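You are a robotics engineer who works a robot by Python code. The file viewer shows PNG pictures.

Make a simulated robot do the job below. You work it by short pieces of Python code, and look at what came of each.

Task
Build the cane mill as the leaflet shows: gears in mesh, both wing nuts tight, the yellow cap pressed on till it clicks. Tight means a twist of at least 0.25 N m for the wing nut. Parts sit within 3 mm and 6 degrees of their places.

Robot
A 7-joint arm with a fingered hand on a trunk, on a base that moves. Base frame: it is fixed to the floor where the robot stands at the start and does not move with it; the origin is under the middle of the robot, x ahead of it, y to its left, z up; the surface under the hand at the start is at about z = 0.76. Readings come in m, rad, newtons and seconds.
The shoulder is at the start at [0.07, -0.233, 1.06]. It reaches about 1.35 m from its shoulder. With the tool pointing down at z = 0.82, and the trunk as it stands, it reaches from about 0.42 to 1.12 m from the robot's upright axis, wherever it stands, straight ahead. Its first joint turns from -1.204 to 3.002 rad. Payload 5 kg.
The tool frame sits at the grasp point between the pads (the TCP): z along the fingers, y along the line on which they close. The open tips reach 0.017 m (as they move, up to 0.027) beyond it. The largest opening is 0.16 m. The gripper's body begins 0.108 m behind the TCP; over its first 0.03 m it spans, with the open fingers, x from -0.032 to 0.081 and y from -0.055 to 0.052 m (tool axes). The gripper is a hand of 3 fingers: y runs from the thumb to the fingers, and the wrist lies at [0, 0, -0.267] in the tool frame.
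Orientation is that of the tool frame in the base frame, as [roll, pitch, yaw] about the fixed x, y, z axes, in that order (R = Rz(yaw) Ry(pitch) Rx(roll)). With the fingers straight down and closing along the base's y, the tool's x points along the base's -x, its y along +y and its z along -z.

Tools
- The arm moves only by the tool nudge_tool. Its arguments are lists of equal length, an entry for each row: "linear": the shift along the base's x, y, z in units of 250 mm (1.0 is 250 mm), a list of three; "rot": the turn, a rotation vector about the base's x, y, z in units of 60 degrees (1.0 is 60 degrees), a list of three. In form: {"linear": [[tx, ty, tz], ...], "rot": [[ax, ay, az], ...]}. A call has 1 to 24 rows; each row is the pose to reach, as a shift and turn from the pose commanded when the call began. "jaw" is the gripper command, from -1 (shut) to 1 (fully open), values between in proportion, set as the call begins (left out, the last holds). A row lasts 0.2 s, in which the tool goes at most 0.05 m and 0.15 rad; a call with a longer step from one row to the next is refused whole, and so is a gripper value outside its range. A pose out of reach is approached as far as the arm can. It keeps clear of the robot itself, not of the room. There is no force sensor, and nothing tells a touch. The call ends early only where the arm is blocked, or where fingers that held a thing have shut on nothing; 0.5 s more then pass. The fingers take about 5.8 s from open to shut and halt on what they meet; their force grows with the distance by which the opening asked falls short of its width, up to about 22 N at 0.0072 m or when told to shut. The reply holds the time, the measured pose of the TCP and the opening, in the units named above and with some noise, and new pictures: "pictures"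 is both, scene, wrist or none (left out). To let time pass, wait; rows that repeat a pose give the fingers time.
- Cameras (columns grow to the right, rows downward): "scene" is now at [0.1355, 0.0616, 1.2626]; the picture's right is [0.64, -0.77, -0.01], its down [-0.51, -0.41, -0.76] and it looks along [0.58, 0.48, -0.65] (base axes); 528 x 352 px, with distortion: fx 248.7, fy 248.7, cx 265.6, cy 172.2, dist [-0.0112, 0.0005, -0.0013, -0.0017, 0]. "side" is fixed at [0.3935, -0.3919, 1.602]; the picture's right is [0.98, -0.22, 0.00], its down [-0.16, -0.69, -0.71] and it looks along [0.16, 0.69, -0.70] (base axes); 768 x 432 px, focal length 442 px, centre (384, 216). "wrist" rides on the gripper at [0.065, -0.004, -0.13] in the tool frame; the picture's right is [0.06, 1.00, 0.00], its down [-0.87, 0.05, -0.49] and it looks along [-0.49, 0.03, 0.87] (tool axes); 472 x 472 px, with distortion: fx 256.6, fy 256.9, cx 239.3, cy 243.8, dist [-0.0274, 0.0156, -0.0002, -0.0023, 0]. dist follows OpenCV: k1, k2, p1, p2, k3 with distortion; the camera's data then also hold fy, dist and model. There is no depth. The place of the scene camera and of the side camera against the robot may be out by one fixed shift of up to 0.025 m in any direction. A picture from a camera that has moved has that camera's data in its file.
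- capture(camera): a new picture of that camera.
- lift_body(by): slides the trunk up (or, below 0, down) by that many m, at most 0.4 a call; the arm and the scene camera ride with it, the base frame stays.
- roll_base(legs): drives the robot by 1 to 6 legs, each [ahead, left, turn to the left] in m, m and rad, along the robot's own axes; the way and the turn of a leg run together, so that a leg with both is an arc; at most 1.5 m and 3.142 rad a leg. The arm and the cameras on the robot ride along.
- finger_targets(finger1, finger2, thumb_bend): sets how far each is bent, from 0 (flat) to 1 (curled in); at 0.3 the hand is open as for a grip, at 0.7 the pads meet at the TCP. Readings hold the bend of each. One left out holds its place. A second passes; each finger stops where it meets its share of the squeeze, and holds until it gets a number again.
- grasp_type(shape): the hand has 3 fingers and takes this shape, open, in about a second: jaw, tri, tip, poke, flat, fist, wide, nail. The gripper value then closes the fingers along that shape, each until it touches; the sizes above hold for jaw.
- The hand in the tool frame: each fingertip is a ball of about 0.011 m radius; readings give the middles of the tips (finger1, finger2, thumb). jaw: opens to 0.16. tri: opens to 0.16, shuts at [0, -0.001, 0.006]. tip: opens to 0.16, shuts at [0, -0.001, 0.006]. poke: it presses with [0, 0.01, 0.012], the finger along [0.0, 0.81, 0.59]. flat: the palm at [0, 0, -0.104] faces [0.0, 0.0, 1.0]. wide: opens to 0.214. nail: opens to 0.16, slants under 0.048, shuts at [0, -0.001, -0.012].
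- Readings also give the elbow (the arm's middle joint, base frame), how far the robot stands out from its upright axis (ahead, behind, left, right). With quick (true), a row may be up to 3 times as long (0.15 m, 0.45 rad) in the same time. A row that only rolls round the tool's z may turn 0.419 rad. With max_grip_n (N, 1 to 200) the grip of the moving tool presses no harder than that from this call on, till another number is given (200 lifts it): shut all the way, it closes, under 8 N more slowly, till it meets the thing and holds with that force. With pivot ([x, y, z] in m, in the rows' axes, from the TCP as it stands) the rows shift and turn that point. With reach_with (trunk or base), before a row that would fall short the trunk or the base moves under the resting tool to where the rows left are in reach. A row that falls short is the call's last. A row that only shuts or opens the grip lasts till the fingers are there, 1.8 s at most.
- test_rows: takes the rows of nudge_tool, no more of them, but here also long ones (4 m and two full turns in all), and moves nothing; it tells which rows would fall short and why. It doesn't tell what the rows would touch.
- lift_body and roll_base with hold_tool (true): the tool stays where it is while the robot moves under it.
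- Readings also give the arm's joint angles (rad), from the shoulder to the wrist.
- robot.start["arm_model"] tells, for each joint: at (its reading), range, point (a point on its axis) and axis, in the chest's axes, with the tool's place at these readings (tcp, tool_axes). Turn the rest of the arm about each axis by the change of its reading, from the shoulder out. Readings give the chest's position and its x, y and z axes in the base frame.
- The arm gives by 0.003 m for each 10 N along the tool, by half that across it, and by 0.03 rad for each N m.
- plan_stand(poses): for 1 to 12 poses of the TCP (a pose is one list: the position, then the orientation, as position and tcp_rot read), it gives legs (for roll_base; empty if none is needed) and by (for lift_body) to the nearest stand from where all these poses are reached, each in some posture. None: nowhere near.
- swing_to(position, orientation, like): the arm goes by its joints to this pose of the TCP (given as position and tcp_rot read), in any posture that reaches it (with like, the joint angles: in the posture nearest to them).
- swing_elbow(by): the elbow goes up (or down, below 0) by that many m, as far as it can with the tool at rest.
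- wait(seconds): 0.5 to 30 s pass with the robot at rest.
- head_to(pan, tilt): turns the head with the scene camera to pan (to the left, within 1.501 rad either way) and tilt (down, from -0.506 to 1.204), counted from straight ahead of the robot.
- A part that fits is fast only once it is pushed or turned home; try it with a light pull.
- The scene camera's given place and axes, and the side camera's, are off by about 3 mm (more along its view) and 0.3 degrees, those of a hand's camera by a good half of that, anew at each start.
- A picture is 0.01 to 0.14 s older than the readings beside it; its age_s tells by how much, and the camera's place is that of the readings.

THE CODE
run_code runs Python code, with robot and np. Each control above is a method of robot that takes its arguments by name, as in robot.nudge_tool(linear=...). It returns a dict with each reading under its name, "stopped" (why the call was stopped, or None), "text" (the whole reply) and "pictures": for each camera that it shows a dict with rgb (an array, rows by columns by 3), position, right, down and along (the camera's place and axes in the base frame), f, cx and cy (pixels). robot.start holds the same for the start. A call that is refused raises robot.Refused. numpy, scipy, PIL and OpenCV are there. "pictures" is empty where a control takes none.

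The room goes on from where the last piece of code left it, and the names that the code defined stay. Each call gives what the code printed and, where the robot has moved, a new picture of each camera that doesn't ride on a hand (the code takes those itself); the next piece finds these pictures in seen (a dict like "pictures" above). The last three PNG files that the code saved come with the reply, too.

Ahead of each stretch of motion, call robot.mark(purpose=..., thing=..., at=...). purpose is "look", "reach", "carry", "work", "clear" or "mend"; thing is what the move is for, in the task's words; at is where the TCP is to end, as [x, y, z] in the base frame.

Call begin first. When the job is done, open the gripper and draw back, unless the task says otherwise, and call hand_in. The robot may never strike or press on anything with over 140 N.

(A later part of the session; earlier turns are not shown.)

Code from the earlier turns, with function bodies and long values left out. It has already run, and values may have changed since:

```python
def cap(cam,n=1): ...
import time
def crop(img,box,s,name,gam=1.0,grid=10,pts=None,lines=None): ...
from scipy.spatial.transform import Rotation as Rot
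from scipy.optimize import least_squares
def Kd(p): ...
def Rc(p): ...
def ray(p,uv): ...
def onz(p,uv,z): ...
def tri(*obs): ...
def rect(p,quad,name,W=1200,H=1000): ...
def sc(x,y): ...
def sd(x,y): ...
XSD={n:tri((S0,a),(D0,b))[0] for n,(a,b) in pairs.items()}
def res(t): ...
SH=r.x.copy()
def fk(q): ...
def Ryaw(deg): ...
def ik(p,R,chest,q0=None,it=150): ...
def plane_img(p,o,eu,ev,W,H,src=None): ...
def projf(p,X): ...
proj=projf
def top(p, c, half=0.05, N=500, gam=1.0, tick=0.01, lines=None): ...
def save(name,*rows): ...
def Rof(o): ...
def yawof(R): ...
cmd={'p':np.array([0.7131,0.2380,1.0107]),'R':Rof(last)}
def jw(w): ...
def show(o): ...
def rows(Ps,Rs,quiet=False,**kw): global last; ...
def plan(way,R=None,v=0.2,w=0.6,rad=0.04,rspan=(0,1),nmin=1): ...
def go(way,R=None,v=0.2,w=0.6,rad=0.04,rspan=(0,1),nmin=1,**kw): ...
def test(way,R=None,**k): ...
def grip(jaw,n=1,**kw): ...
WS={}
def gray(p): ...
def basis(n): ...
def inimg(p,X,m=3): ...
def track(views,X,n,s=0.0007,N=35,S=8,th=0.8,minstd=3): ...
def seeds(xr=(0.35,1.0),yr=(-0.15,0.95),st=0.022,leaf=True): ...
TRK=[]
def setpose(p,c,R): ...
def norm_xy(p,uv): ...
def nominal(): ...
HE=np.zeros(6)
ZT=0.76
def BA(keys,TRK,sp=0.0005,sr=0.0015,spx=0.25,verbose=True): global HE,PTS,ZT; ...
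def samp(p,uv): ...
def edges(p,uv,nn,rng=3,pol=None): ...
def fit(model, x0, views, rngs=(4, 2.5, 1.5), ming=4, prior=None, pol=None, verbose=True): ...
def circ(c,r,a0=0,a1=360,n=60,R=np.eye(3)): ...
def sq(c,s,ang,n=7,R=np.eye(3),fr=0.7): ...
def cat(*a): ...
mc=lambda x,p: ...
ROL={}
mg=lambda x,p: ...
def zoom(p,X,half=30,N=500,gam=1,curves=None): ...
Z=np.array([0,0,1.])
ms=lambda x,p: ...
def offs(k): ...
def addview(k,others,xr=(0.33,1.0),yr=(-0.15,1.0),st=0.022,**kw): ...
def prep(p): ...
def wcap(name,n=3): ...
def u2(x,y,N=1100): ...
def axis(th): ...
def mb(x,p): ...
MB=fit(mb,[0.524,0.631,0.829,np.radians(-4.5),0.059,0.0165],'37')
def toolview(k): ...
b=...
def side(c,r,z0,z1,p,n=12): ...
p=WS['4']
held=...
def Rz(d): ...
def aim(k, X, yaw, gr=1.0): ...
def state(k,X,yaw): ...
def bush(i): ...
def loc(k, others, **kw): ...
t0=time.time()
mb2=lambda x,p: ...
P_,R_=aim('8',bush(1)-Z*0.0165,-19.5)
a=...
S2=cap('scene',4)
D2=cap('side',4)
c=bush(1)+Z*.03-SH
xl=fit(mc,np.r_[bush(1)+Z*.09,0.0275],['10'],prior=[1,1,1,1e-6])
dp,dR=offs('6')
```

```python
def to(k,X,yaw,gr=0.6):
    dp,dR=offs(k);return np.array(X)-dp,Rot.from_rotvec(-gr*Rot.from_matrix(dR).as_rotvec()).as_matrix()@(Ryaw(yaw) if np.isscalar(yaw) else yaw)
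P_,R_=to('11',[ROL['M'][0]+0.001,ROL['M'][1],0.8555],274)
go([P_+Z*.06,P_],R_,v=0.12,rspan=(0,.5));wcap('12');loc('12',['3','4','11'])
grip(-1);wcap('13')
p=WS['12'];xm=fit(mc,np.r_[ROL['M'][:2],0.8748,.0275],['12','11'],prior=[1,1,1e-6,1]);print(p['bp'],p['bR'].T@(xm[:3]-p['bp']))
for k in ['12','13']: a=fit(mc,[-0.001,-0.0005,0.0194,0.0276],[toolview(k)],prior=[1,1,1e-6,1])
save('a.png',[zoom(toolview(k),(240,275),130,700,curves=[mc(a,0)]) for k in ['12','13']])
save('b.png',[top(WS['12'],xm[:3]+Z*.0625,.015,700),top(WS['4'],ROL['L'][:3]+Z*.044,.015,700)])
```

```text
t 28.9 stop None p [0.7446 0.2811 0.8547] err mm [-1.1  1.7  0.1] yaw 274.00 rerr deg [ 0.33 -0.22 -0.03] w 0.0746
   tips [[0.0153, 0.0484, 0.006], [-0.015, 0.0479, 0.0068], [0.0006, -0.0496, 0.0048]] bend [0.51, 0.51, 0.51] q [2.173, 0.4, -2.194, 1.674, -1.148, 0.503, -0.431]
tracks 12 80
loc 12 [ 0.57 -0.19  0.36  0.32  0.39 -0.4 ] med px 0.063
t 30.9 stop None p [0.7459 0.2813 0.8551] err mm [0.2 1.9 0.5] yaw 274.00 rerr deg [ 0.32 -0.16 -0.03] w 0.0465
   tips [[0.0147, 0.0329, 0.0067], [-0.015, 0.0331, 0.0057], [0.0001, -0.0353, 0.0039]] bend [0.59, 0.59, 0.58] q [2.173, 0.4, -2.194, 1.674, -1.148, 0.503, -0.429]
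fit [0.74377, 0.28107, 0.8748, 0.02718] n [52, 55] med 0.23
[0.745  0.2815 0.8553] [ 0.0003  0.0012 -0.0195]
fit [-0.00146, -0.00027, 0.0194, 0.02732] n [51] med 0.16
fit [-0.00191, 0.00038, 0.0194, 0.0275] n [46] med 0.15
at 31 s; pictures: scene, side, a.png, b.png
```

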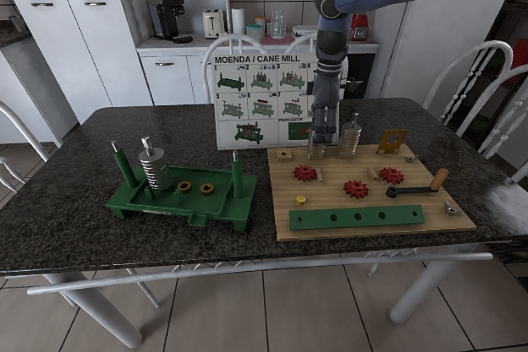

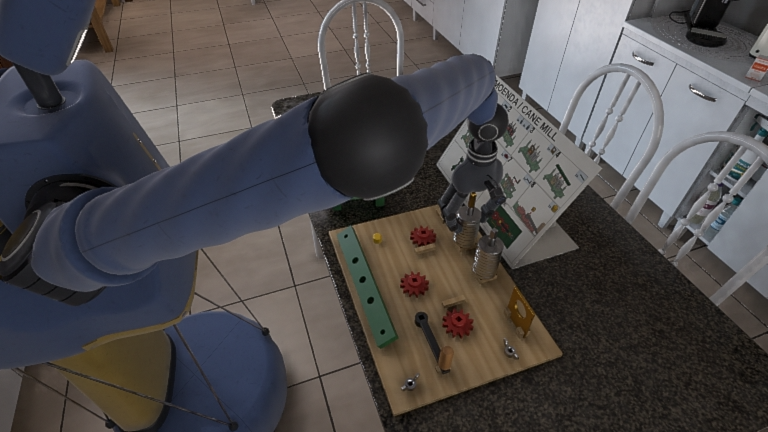

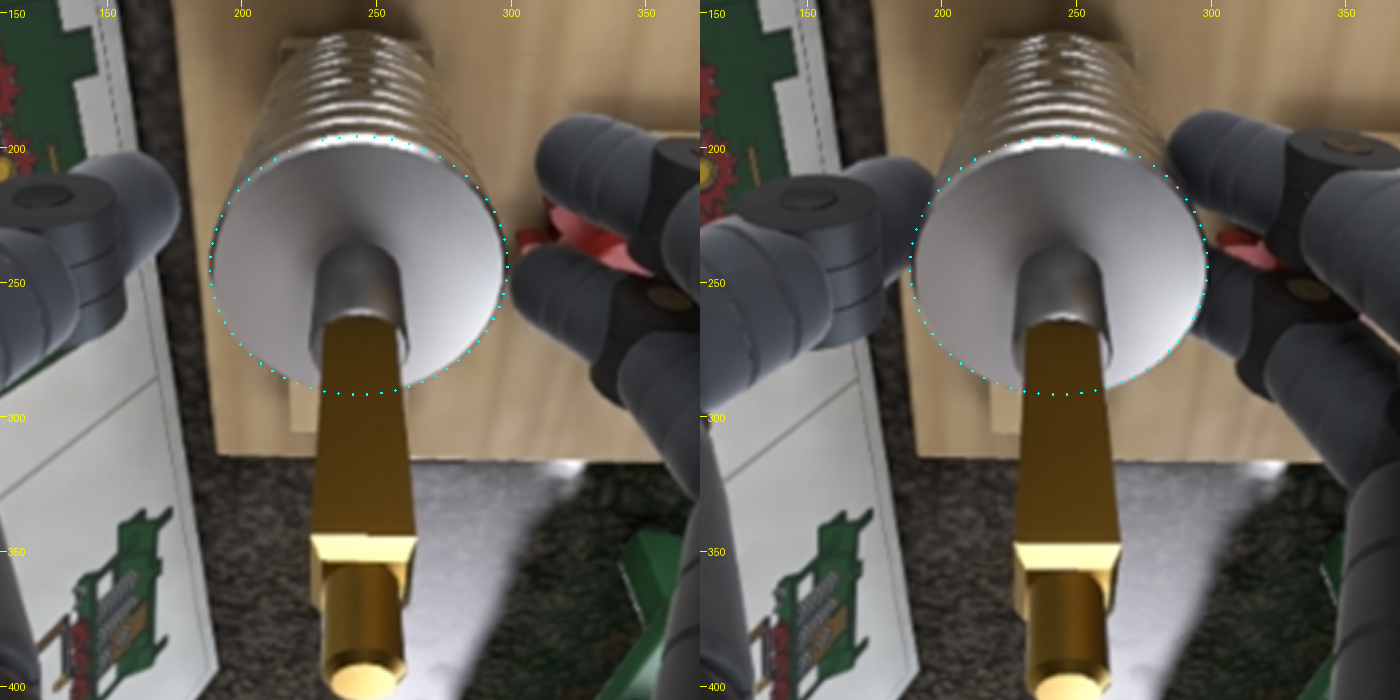

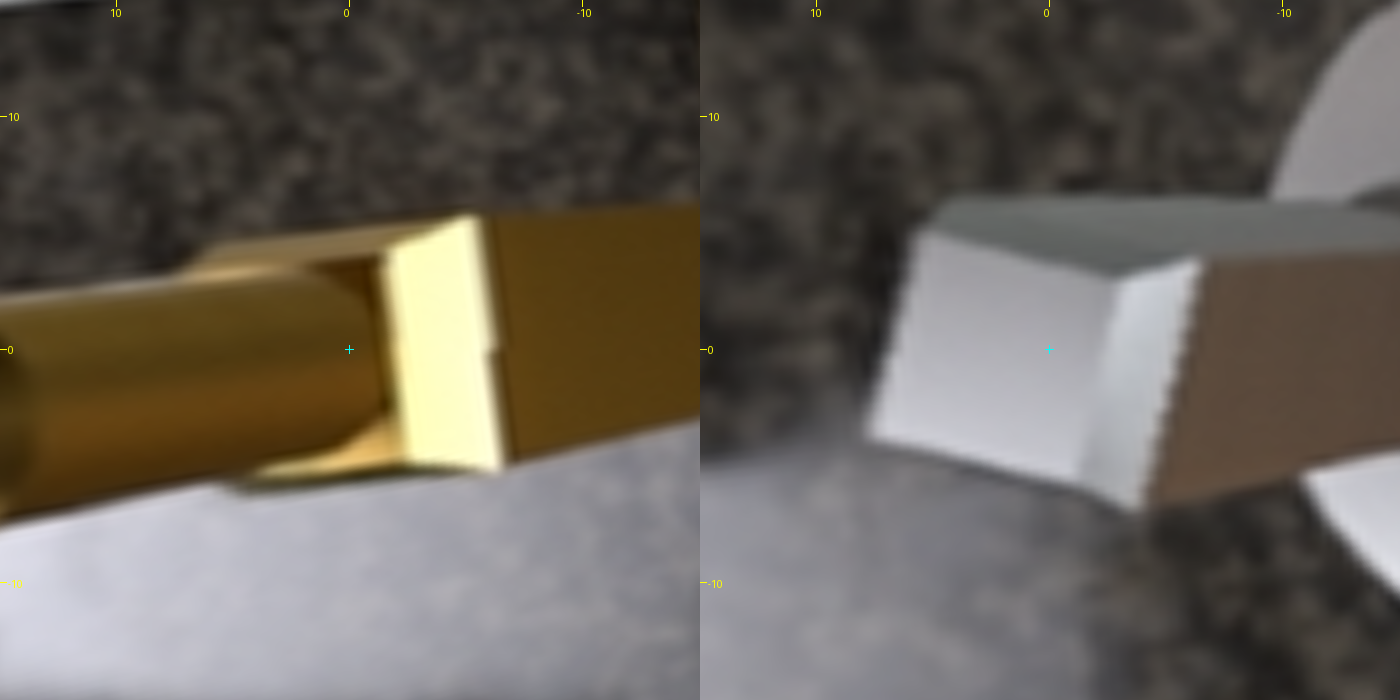

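```python
p=WS['12'];held={'t':p['bR'].T@(xm[:3]-Z*0.105-p['bp'])+[-0.0001,0.0003,0],'R':p['bR'].T@Rz(5.6)};print(held['t'])
robot.mark(purpose='carry',thing='drive roller',at=list(bush(0)+Z*.07))
nrm=np.array([np.cos(MB[3]),np.sin(MB[3]),0]);ax=axis(MB[3])
P_,R_=aim('8',bush(0)+Z*0.006-ax*0.001,-5.3)
c=cmd['p']
go([c+Z*0.10,[0.66,0.56,0.955],P_+nrm*0.05-ax*0.015+Z*.025,P_+Z*0.012-ax*0.004,P_],R_,v=0.17,rad=0.05,rspan=(.15,.8));wcap('14');loc('14',['7','8','10'])
state('14',bush(0),-5.3)
a=fit(mc,[-0.0019,0.0003,0.0194,0.0276],[toolview('14')],prior=[1,1,1e-6,1])
save('a.png',[zoom(toolview(k),(240,275),130,700,curves=[mc(a,0)]) for k in ['12','14']])
save('b.png',[zoom(WS['14'],(236,236),236,1000,gam=.8,curves=[mb(MB,0)])])
```

```text
[0.0005 0.0017 0.0855]
t 35.2 stop None p [0.5302 0.6301 0.9225] err mm [0.3 2.4 1.6] yaw 263.06 rerr deg [ 0.23 -0.05  0.01] w 0.0463
   tips [[0.0147, 0.0329, 0.0067], [-0.015, 0.0331, 0.0057], [0.0001, -0.0353, 0.0039]] bend [0.59, 0.59, 0.58] q [2.222, -0.007, -1.831, 1.791, -1.159, 0.567, 0.38]
tracks 14 125
loc 14 [-0.23 -0.53 -0.07  0.78  0.29  1.53] med px 0.017
held - target mm [ 0.68 -0.81  7.02] deg [-0.04 -0.18  0.06]
fit [-0.00222, -1e-05, 0.0194, 0.02747] n [40] med 0.16
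at 35 s; pictures: scene, side, a.png, b.png
```

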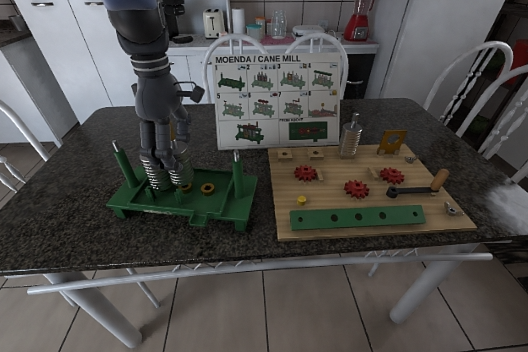

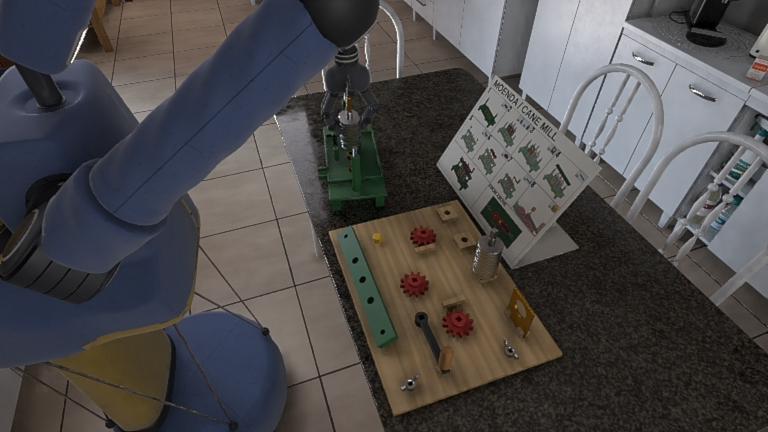

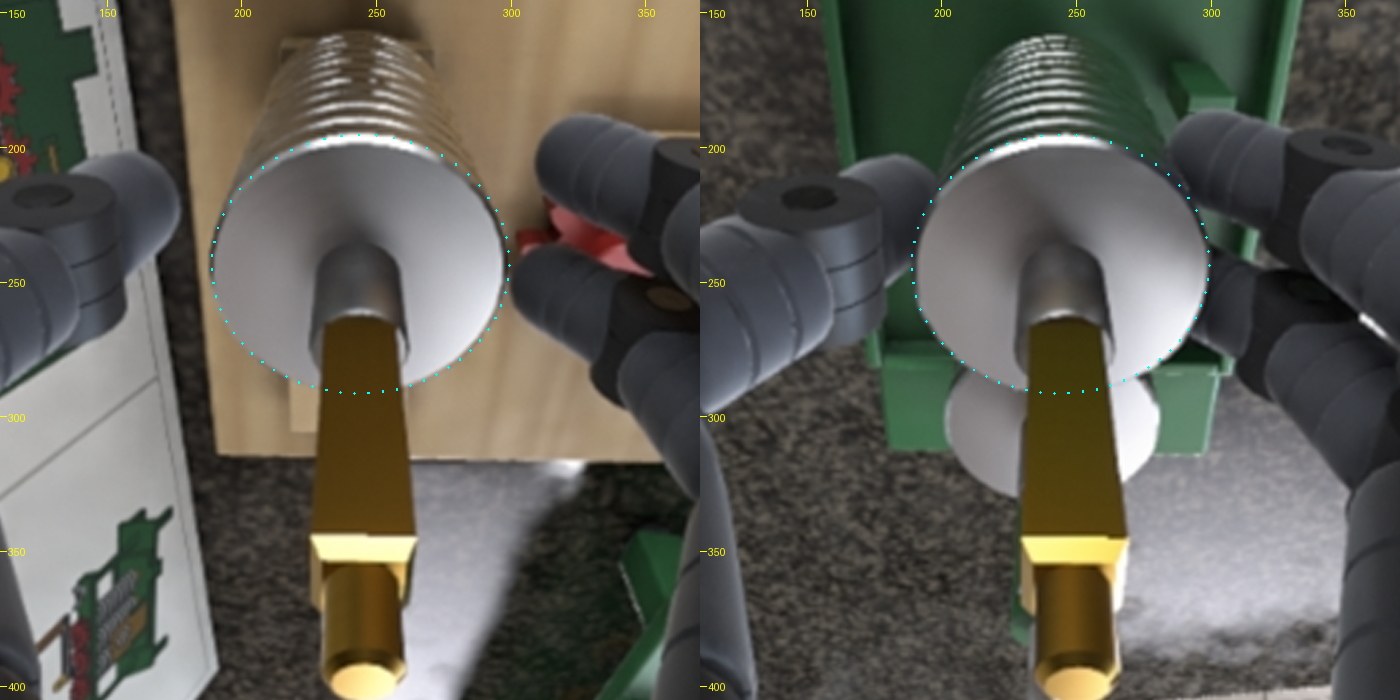

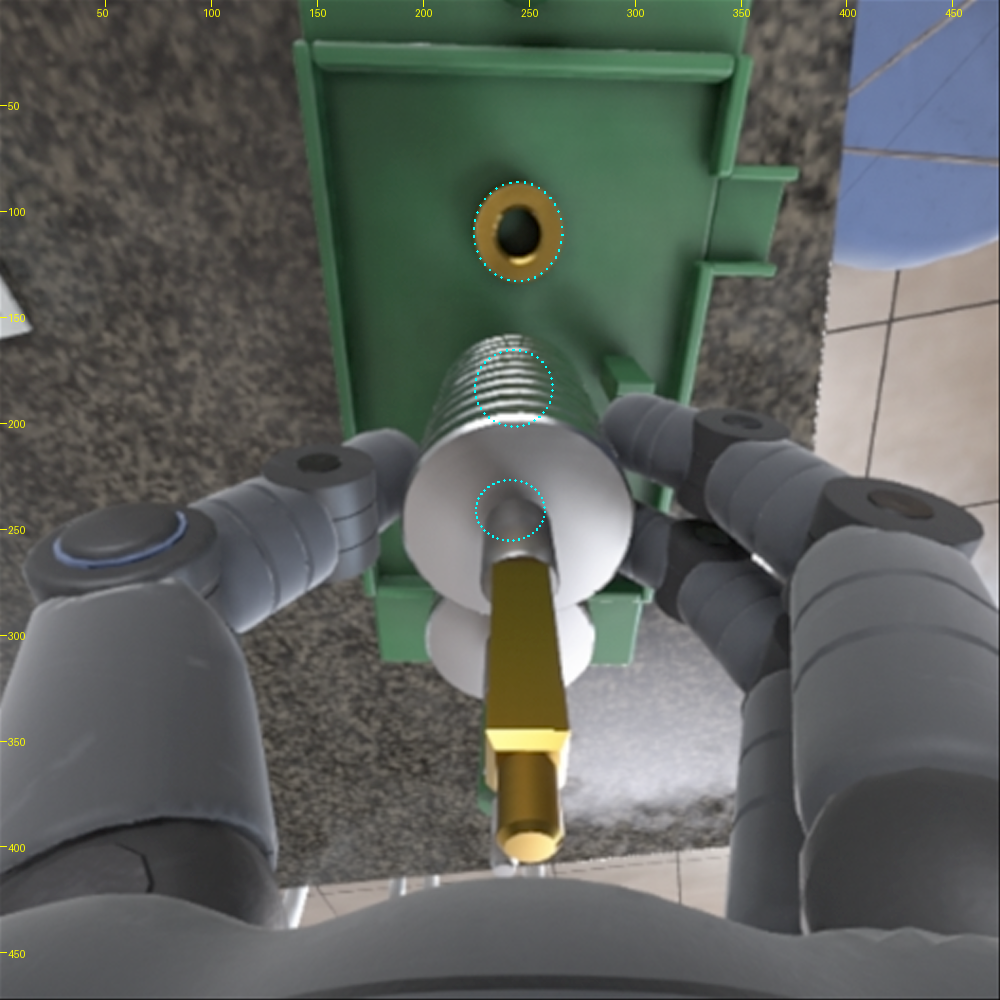

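```python
held['t']=held['t']-[0,0.0002,0]
e,r_=state('14',bush(0),-5.3)
P_=cmd['p']-e-Z*0.0162
go([P_+Z*0.019,P_],v=0.03,rad=0.002);wcap('15');loc('15',['8','14'])
state('15',bush(0),-5.3)
a=fit(mc,[-0.0019,0.0003,0.0194,0.0276],[toolview('15')],prior=[1,1,1e-6,1])
save('a.png',[zoom(toolview(k),(240,275),130,700,curves=[mc(a,0)]) for k in ['14','15']])
```

```text
held - target mm [ 0.88 -0.84  7.02] deg [-0.04 -0.18  0.06]
t 36.4 stop None p [0.5288 0.6303 0.8987] err mm [-0.2  1.7  1. ] yaw 263.17 rerr deg [ 0.28 -0.11  0.12] w 0.0463
   tips [[0.0147, 0.0329, 0.0067], [-0.015, 0.0331, 0.0057], [0.0001, -0.0353, 0.0039]] bend [0.59, 0.59, 0.58] q [2.194, -0.01, -1.841, 1.803, -1.148, 0.531, 0.393]
tracks 15 141
loc 15 [-0.24 -0.44 -0.38 -0.09  0.2   0.43] med px 0.023
held - target mm [ -0.05  -0.62 -16.27] deg [-0.02 -0.15  0.11]
fit [-0.00229, 0.00011, 0.0194, 0.0276] n [42] med 0.13
at 36 s; pictures: scene, side, a.png
```

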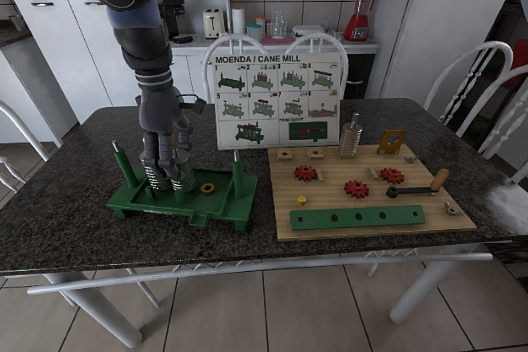

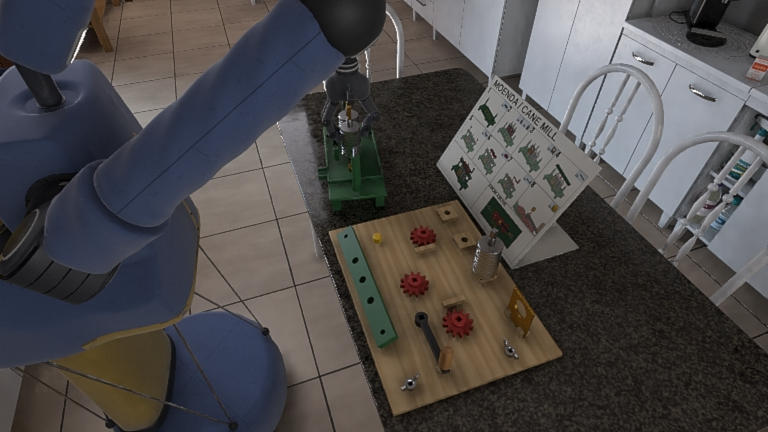

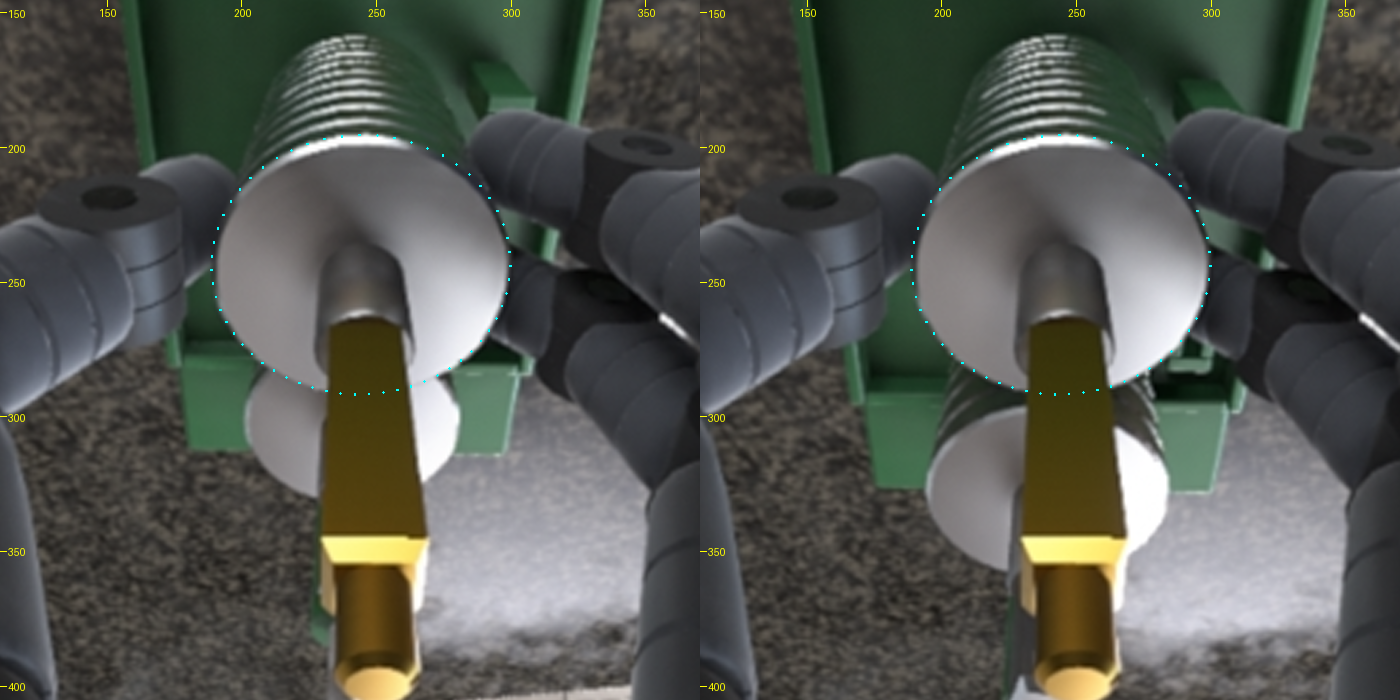

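```python
robot.mark(purpose='clear',thing='drive roller',at=list(cmd['p']+Z*0.125))
grip(jw(0.075),quiet=True)
go(cmd['p']+Z*0.125,v=0.15);wcap('16');loc('16',['7','10','14'])
for i in (0,1):
    xl=fit(mc,np.r_[bush(i)+Z*.089,0.0274],['16'],prior=[1,1,1,1e-6]);print((xl[:3]-bush(i))*1e3)
ROL['R']=fit(mc,ROL['R'],['1','2','11'])
robot.mark(purpose='reach',thing='right roller',at=[0.755,0.182,0.855])
P_,R_=to('11',np.r_[ROL['R'][:2],0.95],280)
go([[0.62,0.52,1.025],[0.745,0.25,1.0],P_],R_,v=0.25,rad=0.08);wcap('17');loc('17',['0','1','2','11'])
ROL['R']=fit(mc,ROL['R'],['1','2','11','17'])
save('a.png',[zoom(WS['16'],bush(0)+Z*.09,110,700,curves=[circ(bush(i)+Z*.089,.0274) for i in(0,1)]),zoom(WS['17'],(236,236),236,700)])
save('b.png',[zoom(WS['16'],(236,236),236,1000,gam=.8)])
```

```text
t 39.4 stop None p [0.5298 0.6287 1.0236] err mm [0.8 0.1 0.9] yaw 263.06 rerr deg [ 0.05 -0.14  0.01] w 0.0745
   tips [[0.0146, 0.0467, 0.0061], [-0.0149, 0.0479, 0.0058], [-0.0004, -0.049, 0.0052]] bend [0.52, 0.51, 0.51] q [2.335, 0.002, -1.787, 1.707, -1.241, 0.717, 0.291]
tracks 16 237
loc 16 [-0.69 -0.09  0.54  0.46  0.69  0.78] med px 0.021
fit [0.52781, 0.63038, 0.91708, 0.0274] n [59] med 0.15
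[ 0.2152  0.3167 87.5928]
fit [0.53209, 0.68739, 0.91802, 0.0274] n [54] med 0.21
[-0.0654 -0.4082 88.527 ]
fit [0.7542, 0.18203, 0.87548, 0.02752] n [51, 44, 42] med 0.16
t 42.5 stop None p [0.7538 0.1816 0.9501] err mm [-1.2  1.4  1. ] yaw 279.96 rerr deg [ 0.24  0.02 -0.07] w 0.0745
   tips [[0.0146, 0.0467, 0.0061], [-0.0149, 0.0479, 0.0058], [-0.0004, -0.049, 0.0052]] bend [0.52, 0.51, 0.51] q [2.342, 0.457, -2.327, 1.62, -1.185, 0.654, -0.717]
tracks 17 181
loc 17 [-0.27  1.1   0.02 -1.22  0.98 -0.57] med px 0.057
fit [0.75427, 0.18186, 0.87494, 0.02757] n [51, 44, 40, 50] med 0.16
at 43 s; pictures: scene, side, a.png, b.png
```

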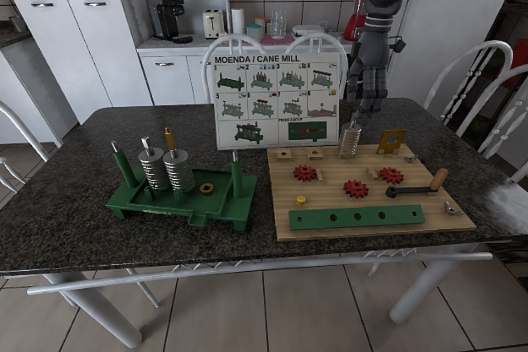

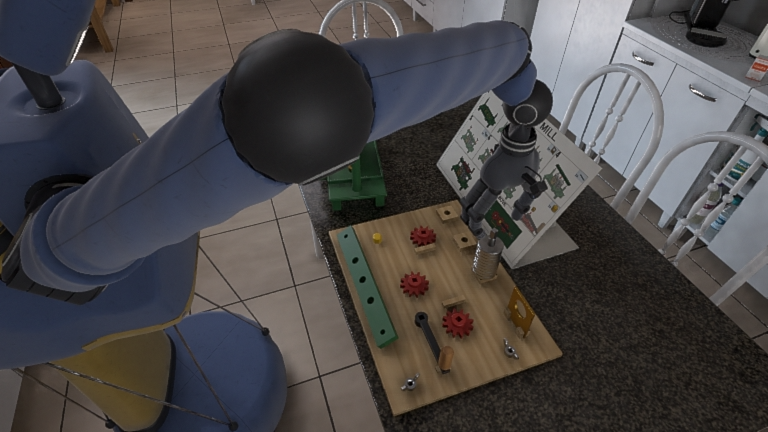

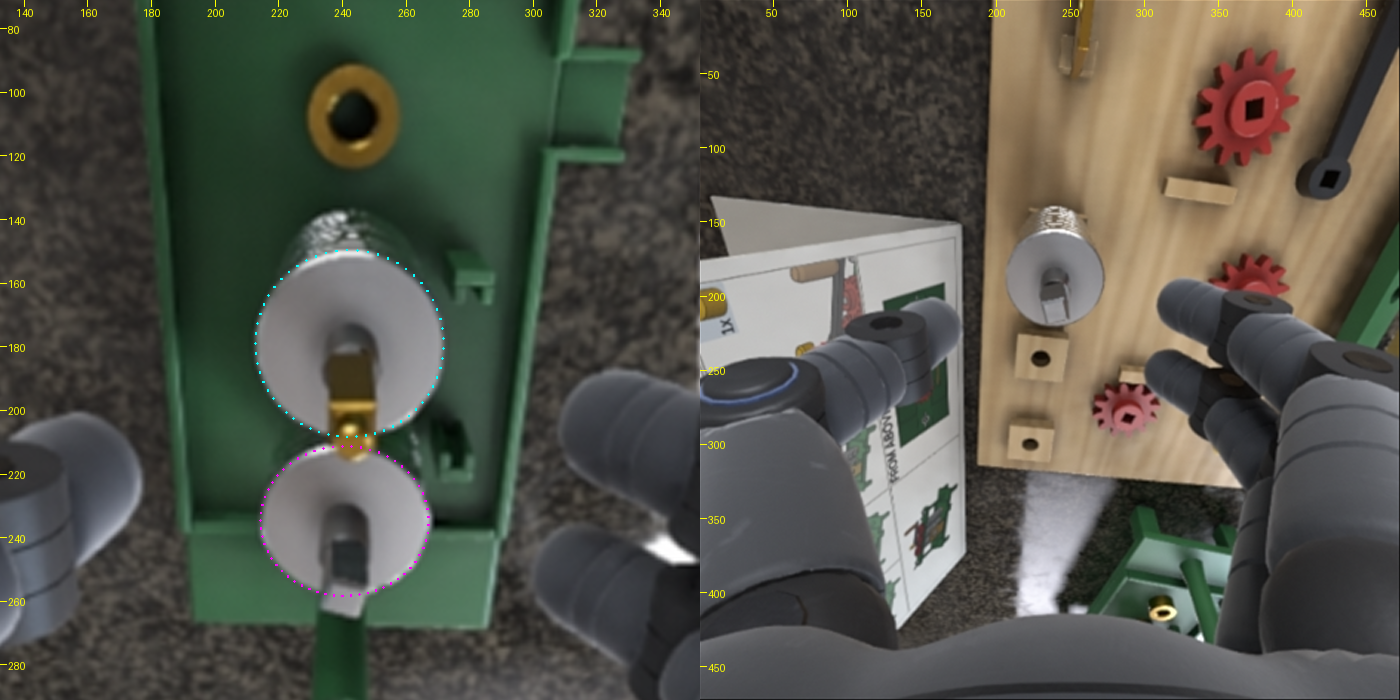

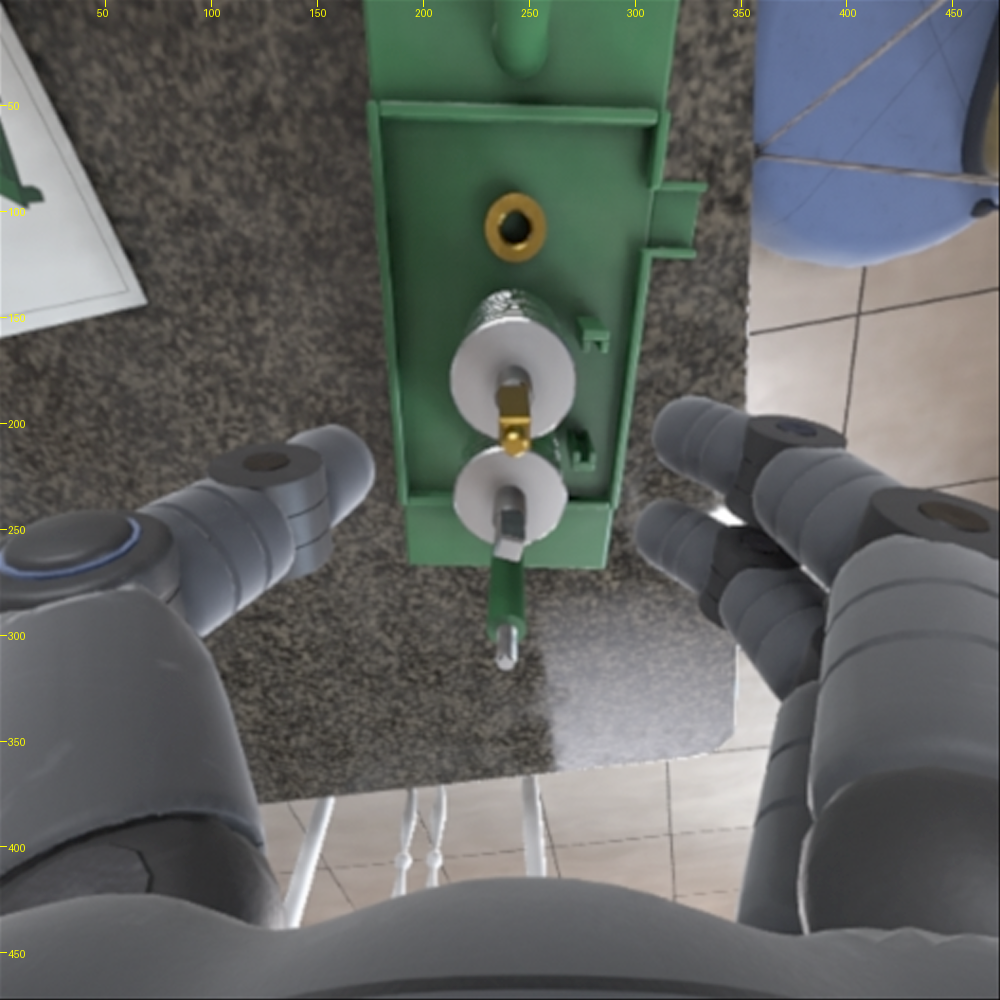

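```python
P_,R_=to('17',ROL['R'][:3]*[1,1,0]+Z*0.8555-Ryaw(280)@[0,0.0016,0],280)
go([P_+Z*.05,P_],R_,v=0.12,rspan=(0,.5));wcap('18');loc('18',['2','11','17'])
grip(-1);wcap('19')
p=WS['18'];xm=fit(mc,np.r_[ROL['R'][:2],0.8748,.0275],['18','17'],prior=[1,1,1e-6,1]);print(p['bp'],p['bR'].T@(xm[:3]-p['bp']))
for k in ['18','19']: a=fit(mc,[-0.001,-0.0005,0.0194,0.0276],[toolview(k)],prior=[1,1,1e-6,1])
save('a.png',[zoom(toolview(k),(240,245),100,700,curves=[mc(a,0)]) for k in ['18','19']])
save('b.png',[top(WS['18'],xm[:3]+Z*.044,.015,700)])
```

```text
t 44.0 stop None p [0.7572 0.1834 0.8551] err mm [0.3 3.1 0.7] yaw 280.36 rerr deg [ 0.19 -0.16  0.27] w 0.0745
   tips [[0.0154, 0.0484, 0.0056], [-0.0149, 0.0479, 0.0058], [-0.0004, -0.049, 0.0052]] bend [0.52, 0.51, 0.51] q [2.206, 0.504, -2.272, 1.667, -1.159, 0.499, -0.679]
tracks 18 65
loc 18 [-1.12 -0.09  0.11 -0.53  0.2  -0.26] med px 0.054
t 45.8 stop None p [0.7573 0.1837 0.8549] err mm [0.4 3.4 0.5] yaw 280.36 rerr deg [ 0.14 -0.22  0.27] w 0.0459
   tips [[0.0145, 0.0324, 0.0056], [-0.0157, 0.0336, 0.0063], [0.0008, -0.0334, 0.005]] bend [0.59, 0.59, 0.58] q [2.204, 0.506, -2.272, 1.667, -1.157, 0.499, -0.681]
fit [0.75441, 0.18151, 0.8748, 0.0273] n [50, 57] med 0.25
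[0.7562 0.1831 0.8554] [ 0.0012  0.002  -0.0194]
fit [-0.00221, -0.00028, 0.0194, 0.0267] n [52] med 0.1
fit [-0.0021, -0.001, 0.0194, 0.02744] n [47] med 0.17
at 46 s; pictures: scene, side, a.png, b.png
```

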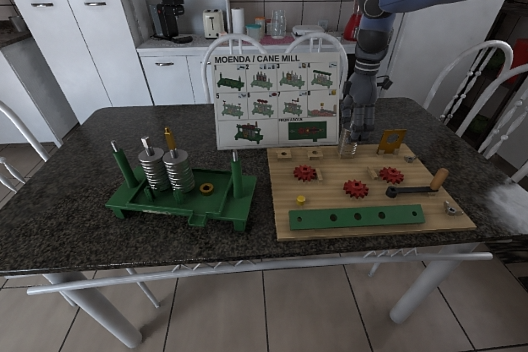

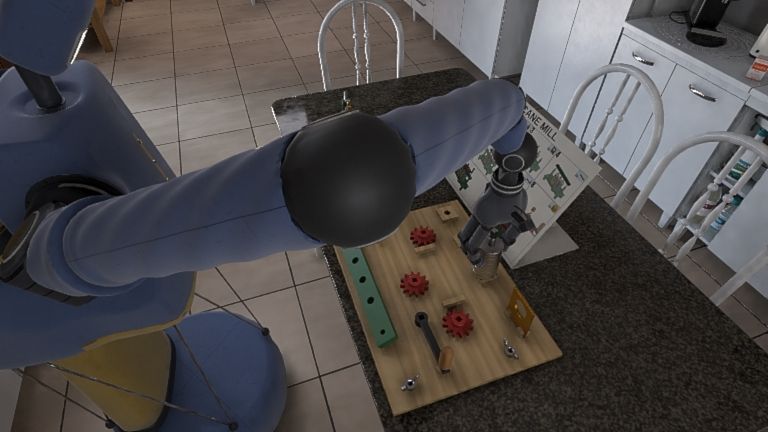

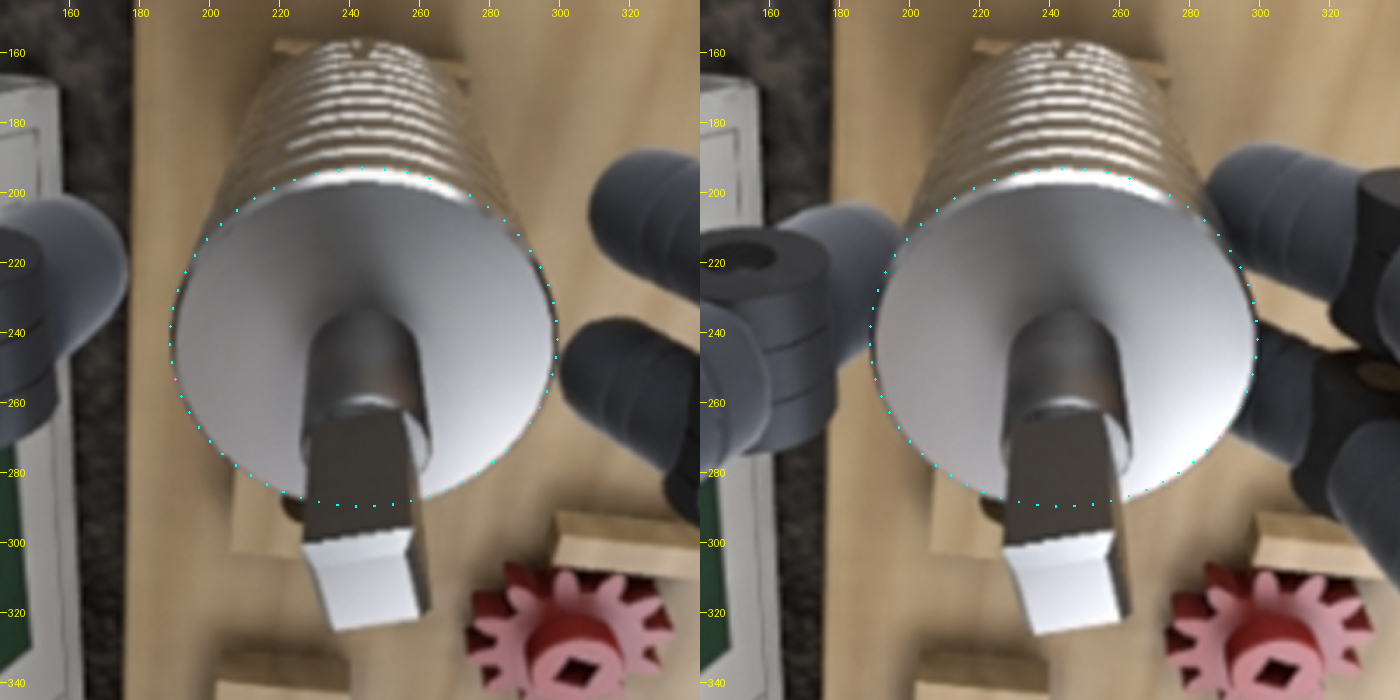

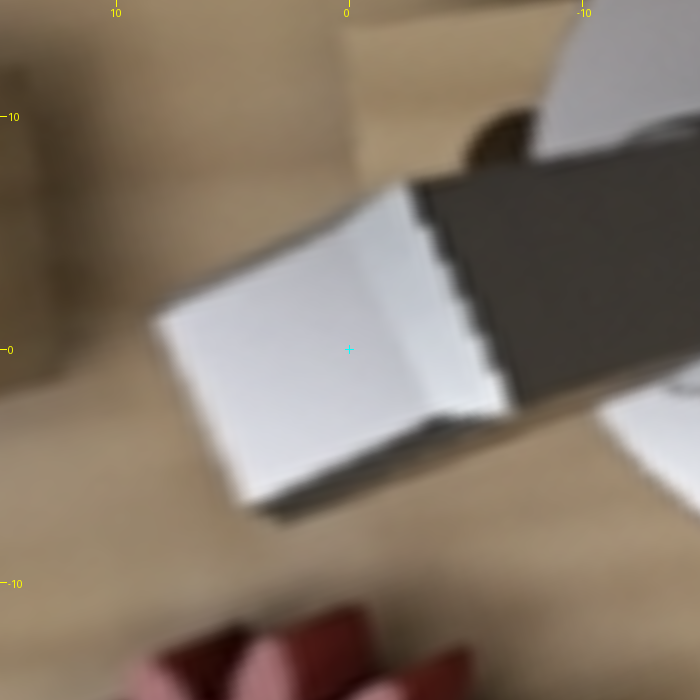

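```python
p=WS['18'];held={'t':p['bR'].T@(xm[:3]-Z*0.105-p['bp'])+[-0.0003,0,0],'R':p['bR'].T@Rz(25.8)};print(held['t'])
robot.mark(purpose='carry',thing='right roller',at=list(bush(-1)+Z*.07))
P_,R_=aim('14',bush(-1)+Z*0.006-ax*0.0005,11.0)
c=cmd['p']
go([c+Z*0.10,[0.68,0.52,0.955],P_+nrm*0.06-ax*0.012+Z*.025,P_+Z*0.012-ax*0.004,P_],R_,v=0.17,rad=0.05,rspan=(.15,.8));wcap('20');loc('20',['7','14','16'])
e,r_=state('20',bush(-1),11)
a=fit(mc,[-0.0019,-0.0005,0.0194,0.0276],[toolview('20')],prior=[1,1,1e-6,1])
save('a.png',[zoom(toolview(k),(240,245),100,700,curves=[mc(a,0)]) for k in ['18','20']])
save('b.png',[zoom(WS['20'],(236,236),236,1000,gam=.8,curves=[mb(MB,0)])])
```

```text
[0.0009 0.0025 0.0856]
t 50.6 stop None p [0.5253 0.5707 0.9212] err mm [-0.1 -0.2  1.2] yaw 265.86 rerr deg [-0.08  0.04  0.38] w 0.0459
   tips [[0.0145, 0.0324, 0.0056], [-0.0157, 0.0336, 0.0063], [0.0008, -0.0334, 0.005]] bend [0.59, 0.59, 0.58] q [2.236, 0.086, -1.847, 1.89, -1.157, 0.555, 0.33]
tracks 20 120
loc 20 [ 0.51  0.7   0.3  -0.14 -0.5  -0.65] med px 0.023
held - target mm [-0.66 -1.98  6.61] deg [-0.35  0.09  0.28]
fit [-0.00229, -0.001, 0.0194, 0.0276] n [43] med 0.15
at 51 s; pictures: scene, side, a.png, b.png
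```

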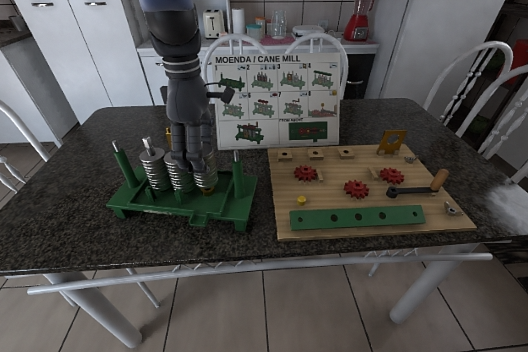

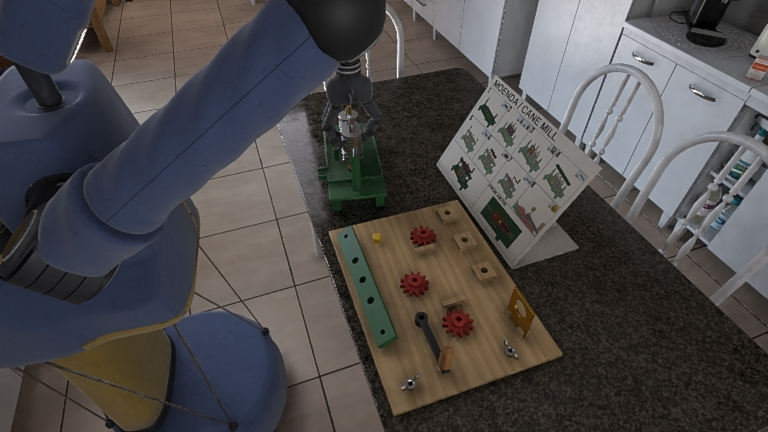

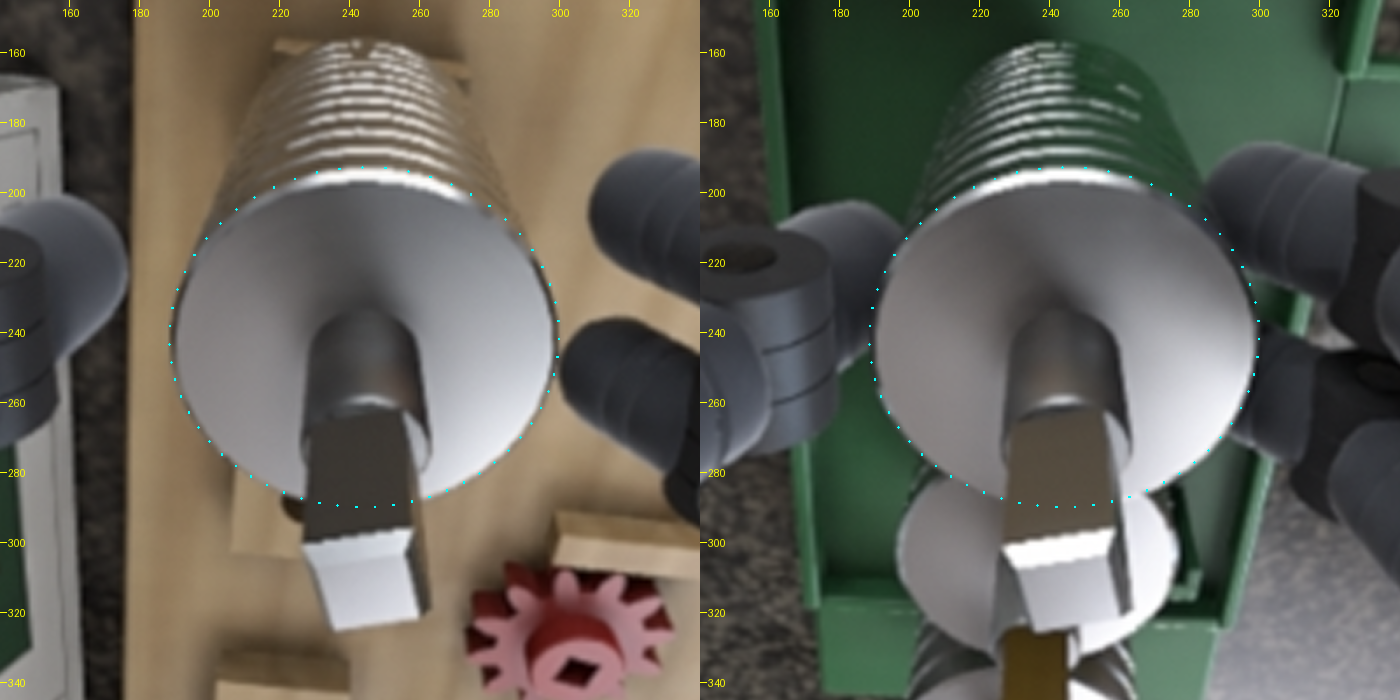

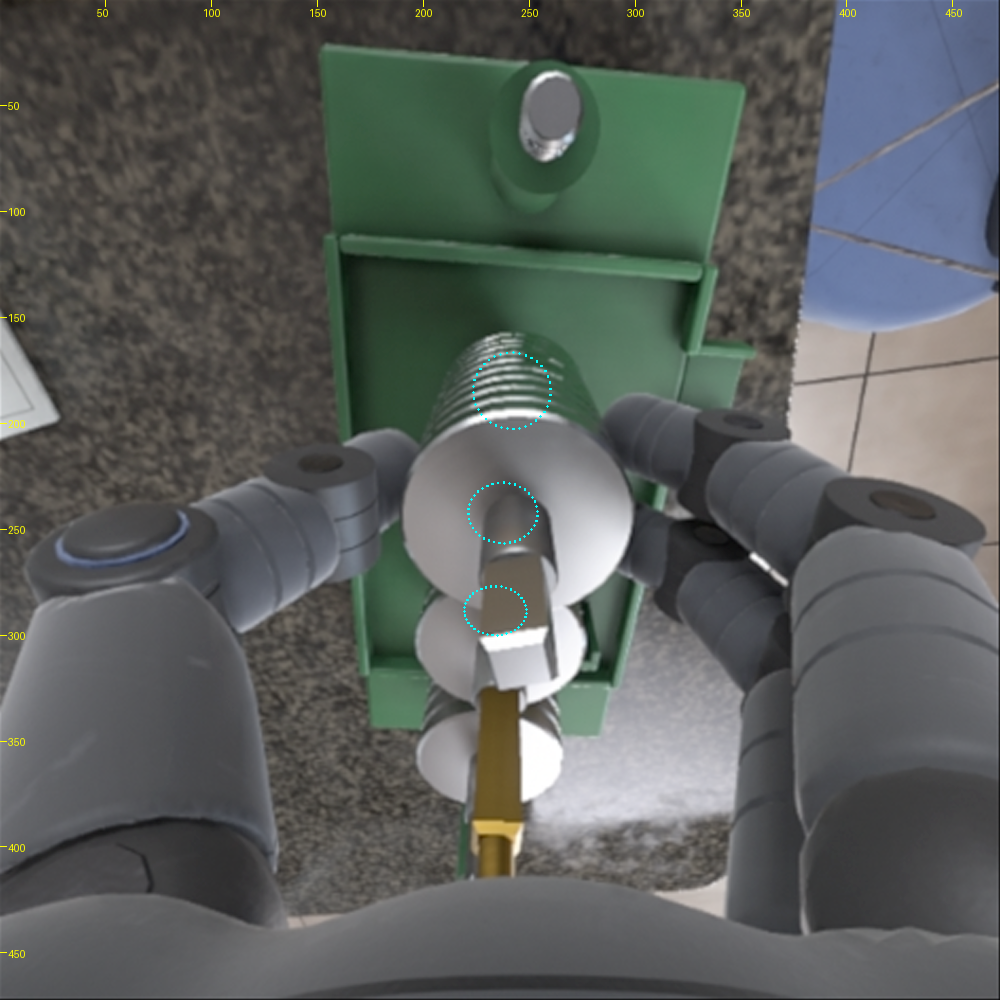

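```python
P_=cmd['p']-e-Z*0.0165
go([P_+Z*0.021,P_],v=0.03,rad=0.001);wcap('21');loc('21',['14','20'])
state('21',bush(-1),11)
a=fit(mc,[-0.0019,-0.0007,0.0194,0.0276],[toolview('21')],prior=[1,1,1e-6,1])
save('a.png',[zoom(toolview(k),(240,245),100,700,curves=[mc(a,0)]) for k in ['20','21']])
# guides of the plate
g0=bush(0)-nrm*0.045+Z*0.025
save('b.png',[zoom(WS[k],g0-ax*0.004,22,500,.7) for k in ['7','8','10']],[zoom(WS[k],g0+ax*0.062,22,500,.7) for k in ['7','10','16']])
pl=(XSD['plateTL']+XSD['plateTR'])/2+SH
save('c.png',[zoom(WS['0'],pl-Z*.02,60,500),zoom(WS['1'],pl-Z*.02,60,500),zoom(WS['17'],(255,40),40,500)])
```

```text
t 51.9 stop None p [0.5255 0.5754 0.8989] err mm [-0.6  2.5  2. ] yaw 265.98 rerr deg [-0.08  0.1   0.49] w 0.0459
   tips [[0.0145, 0.0324, 0.0056], [-0.0157, 0.0336, 0.0063], [0.0008, -0.0334, 0.005]] bend [0.59, 0.59, 0.58] q [2.206, 0.077, -1.857, 1.895, -1.148, 0.52, 0.339]
tracks 21 127
loc 21 [ 0.32 -0.18 -0.47  0.35 -1.08 -0.95] med px 0.02
held - target mm [  0.2    0.67 -16.4 ] deg [-0.35  0.15  0.3 ]
fit [-0.0022, -0.00103, 0.0194, 0.02755] n [42] med 0.16
at 52 s; pictures: scene, side, a.png, b.png, c.png
```

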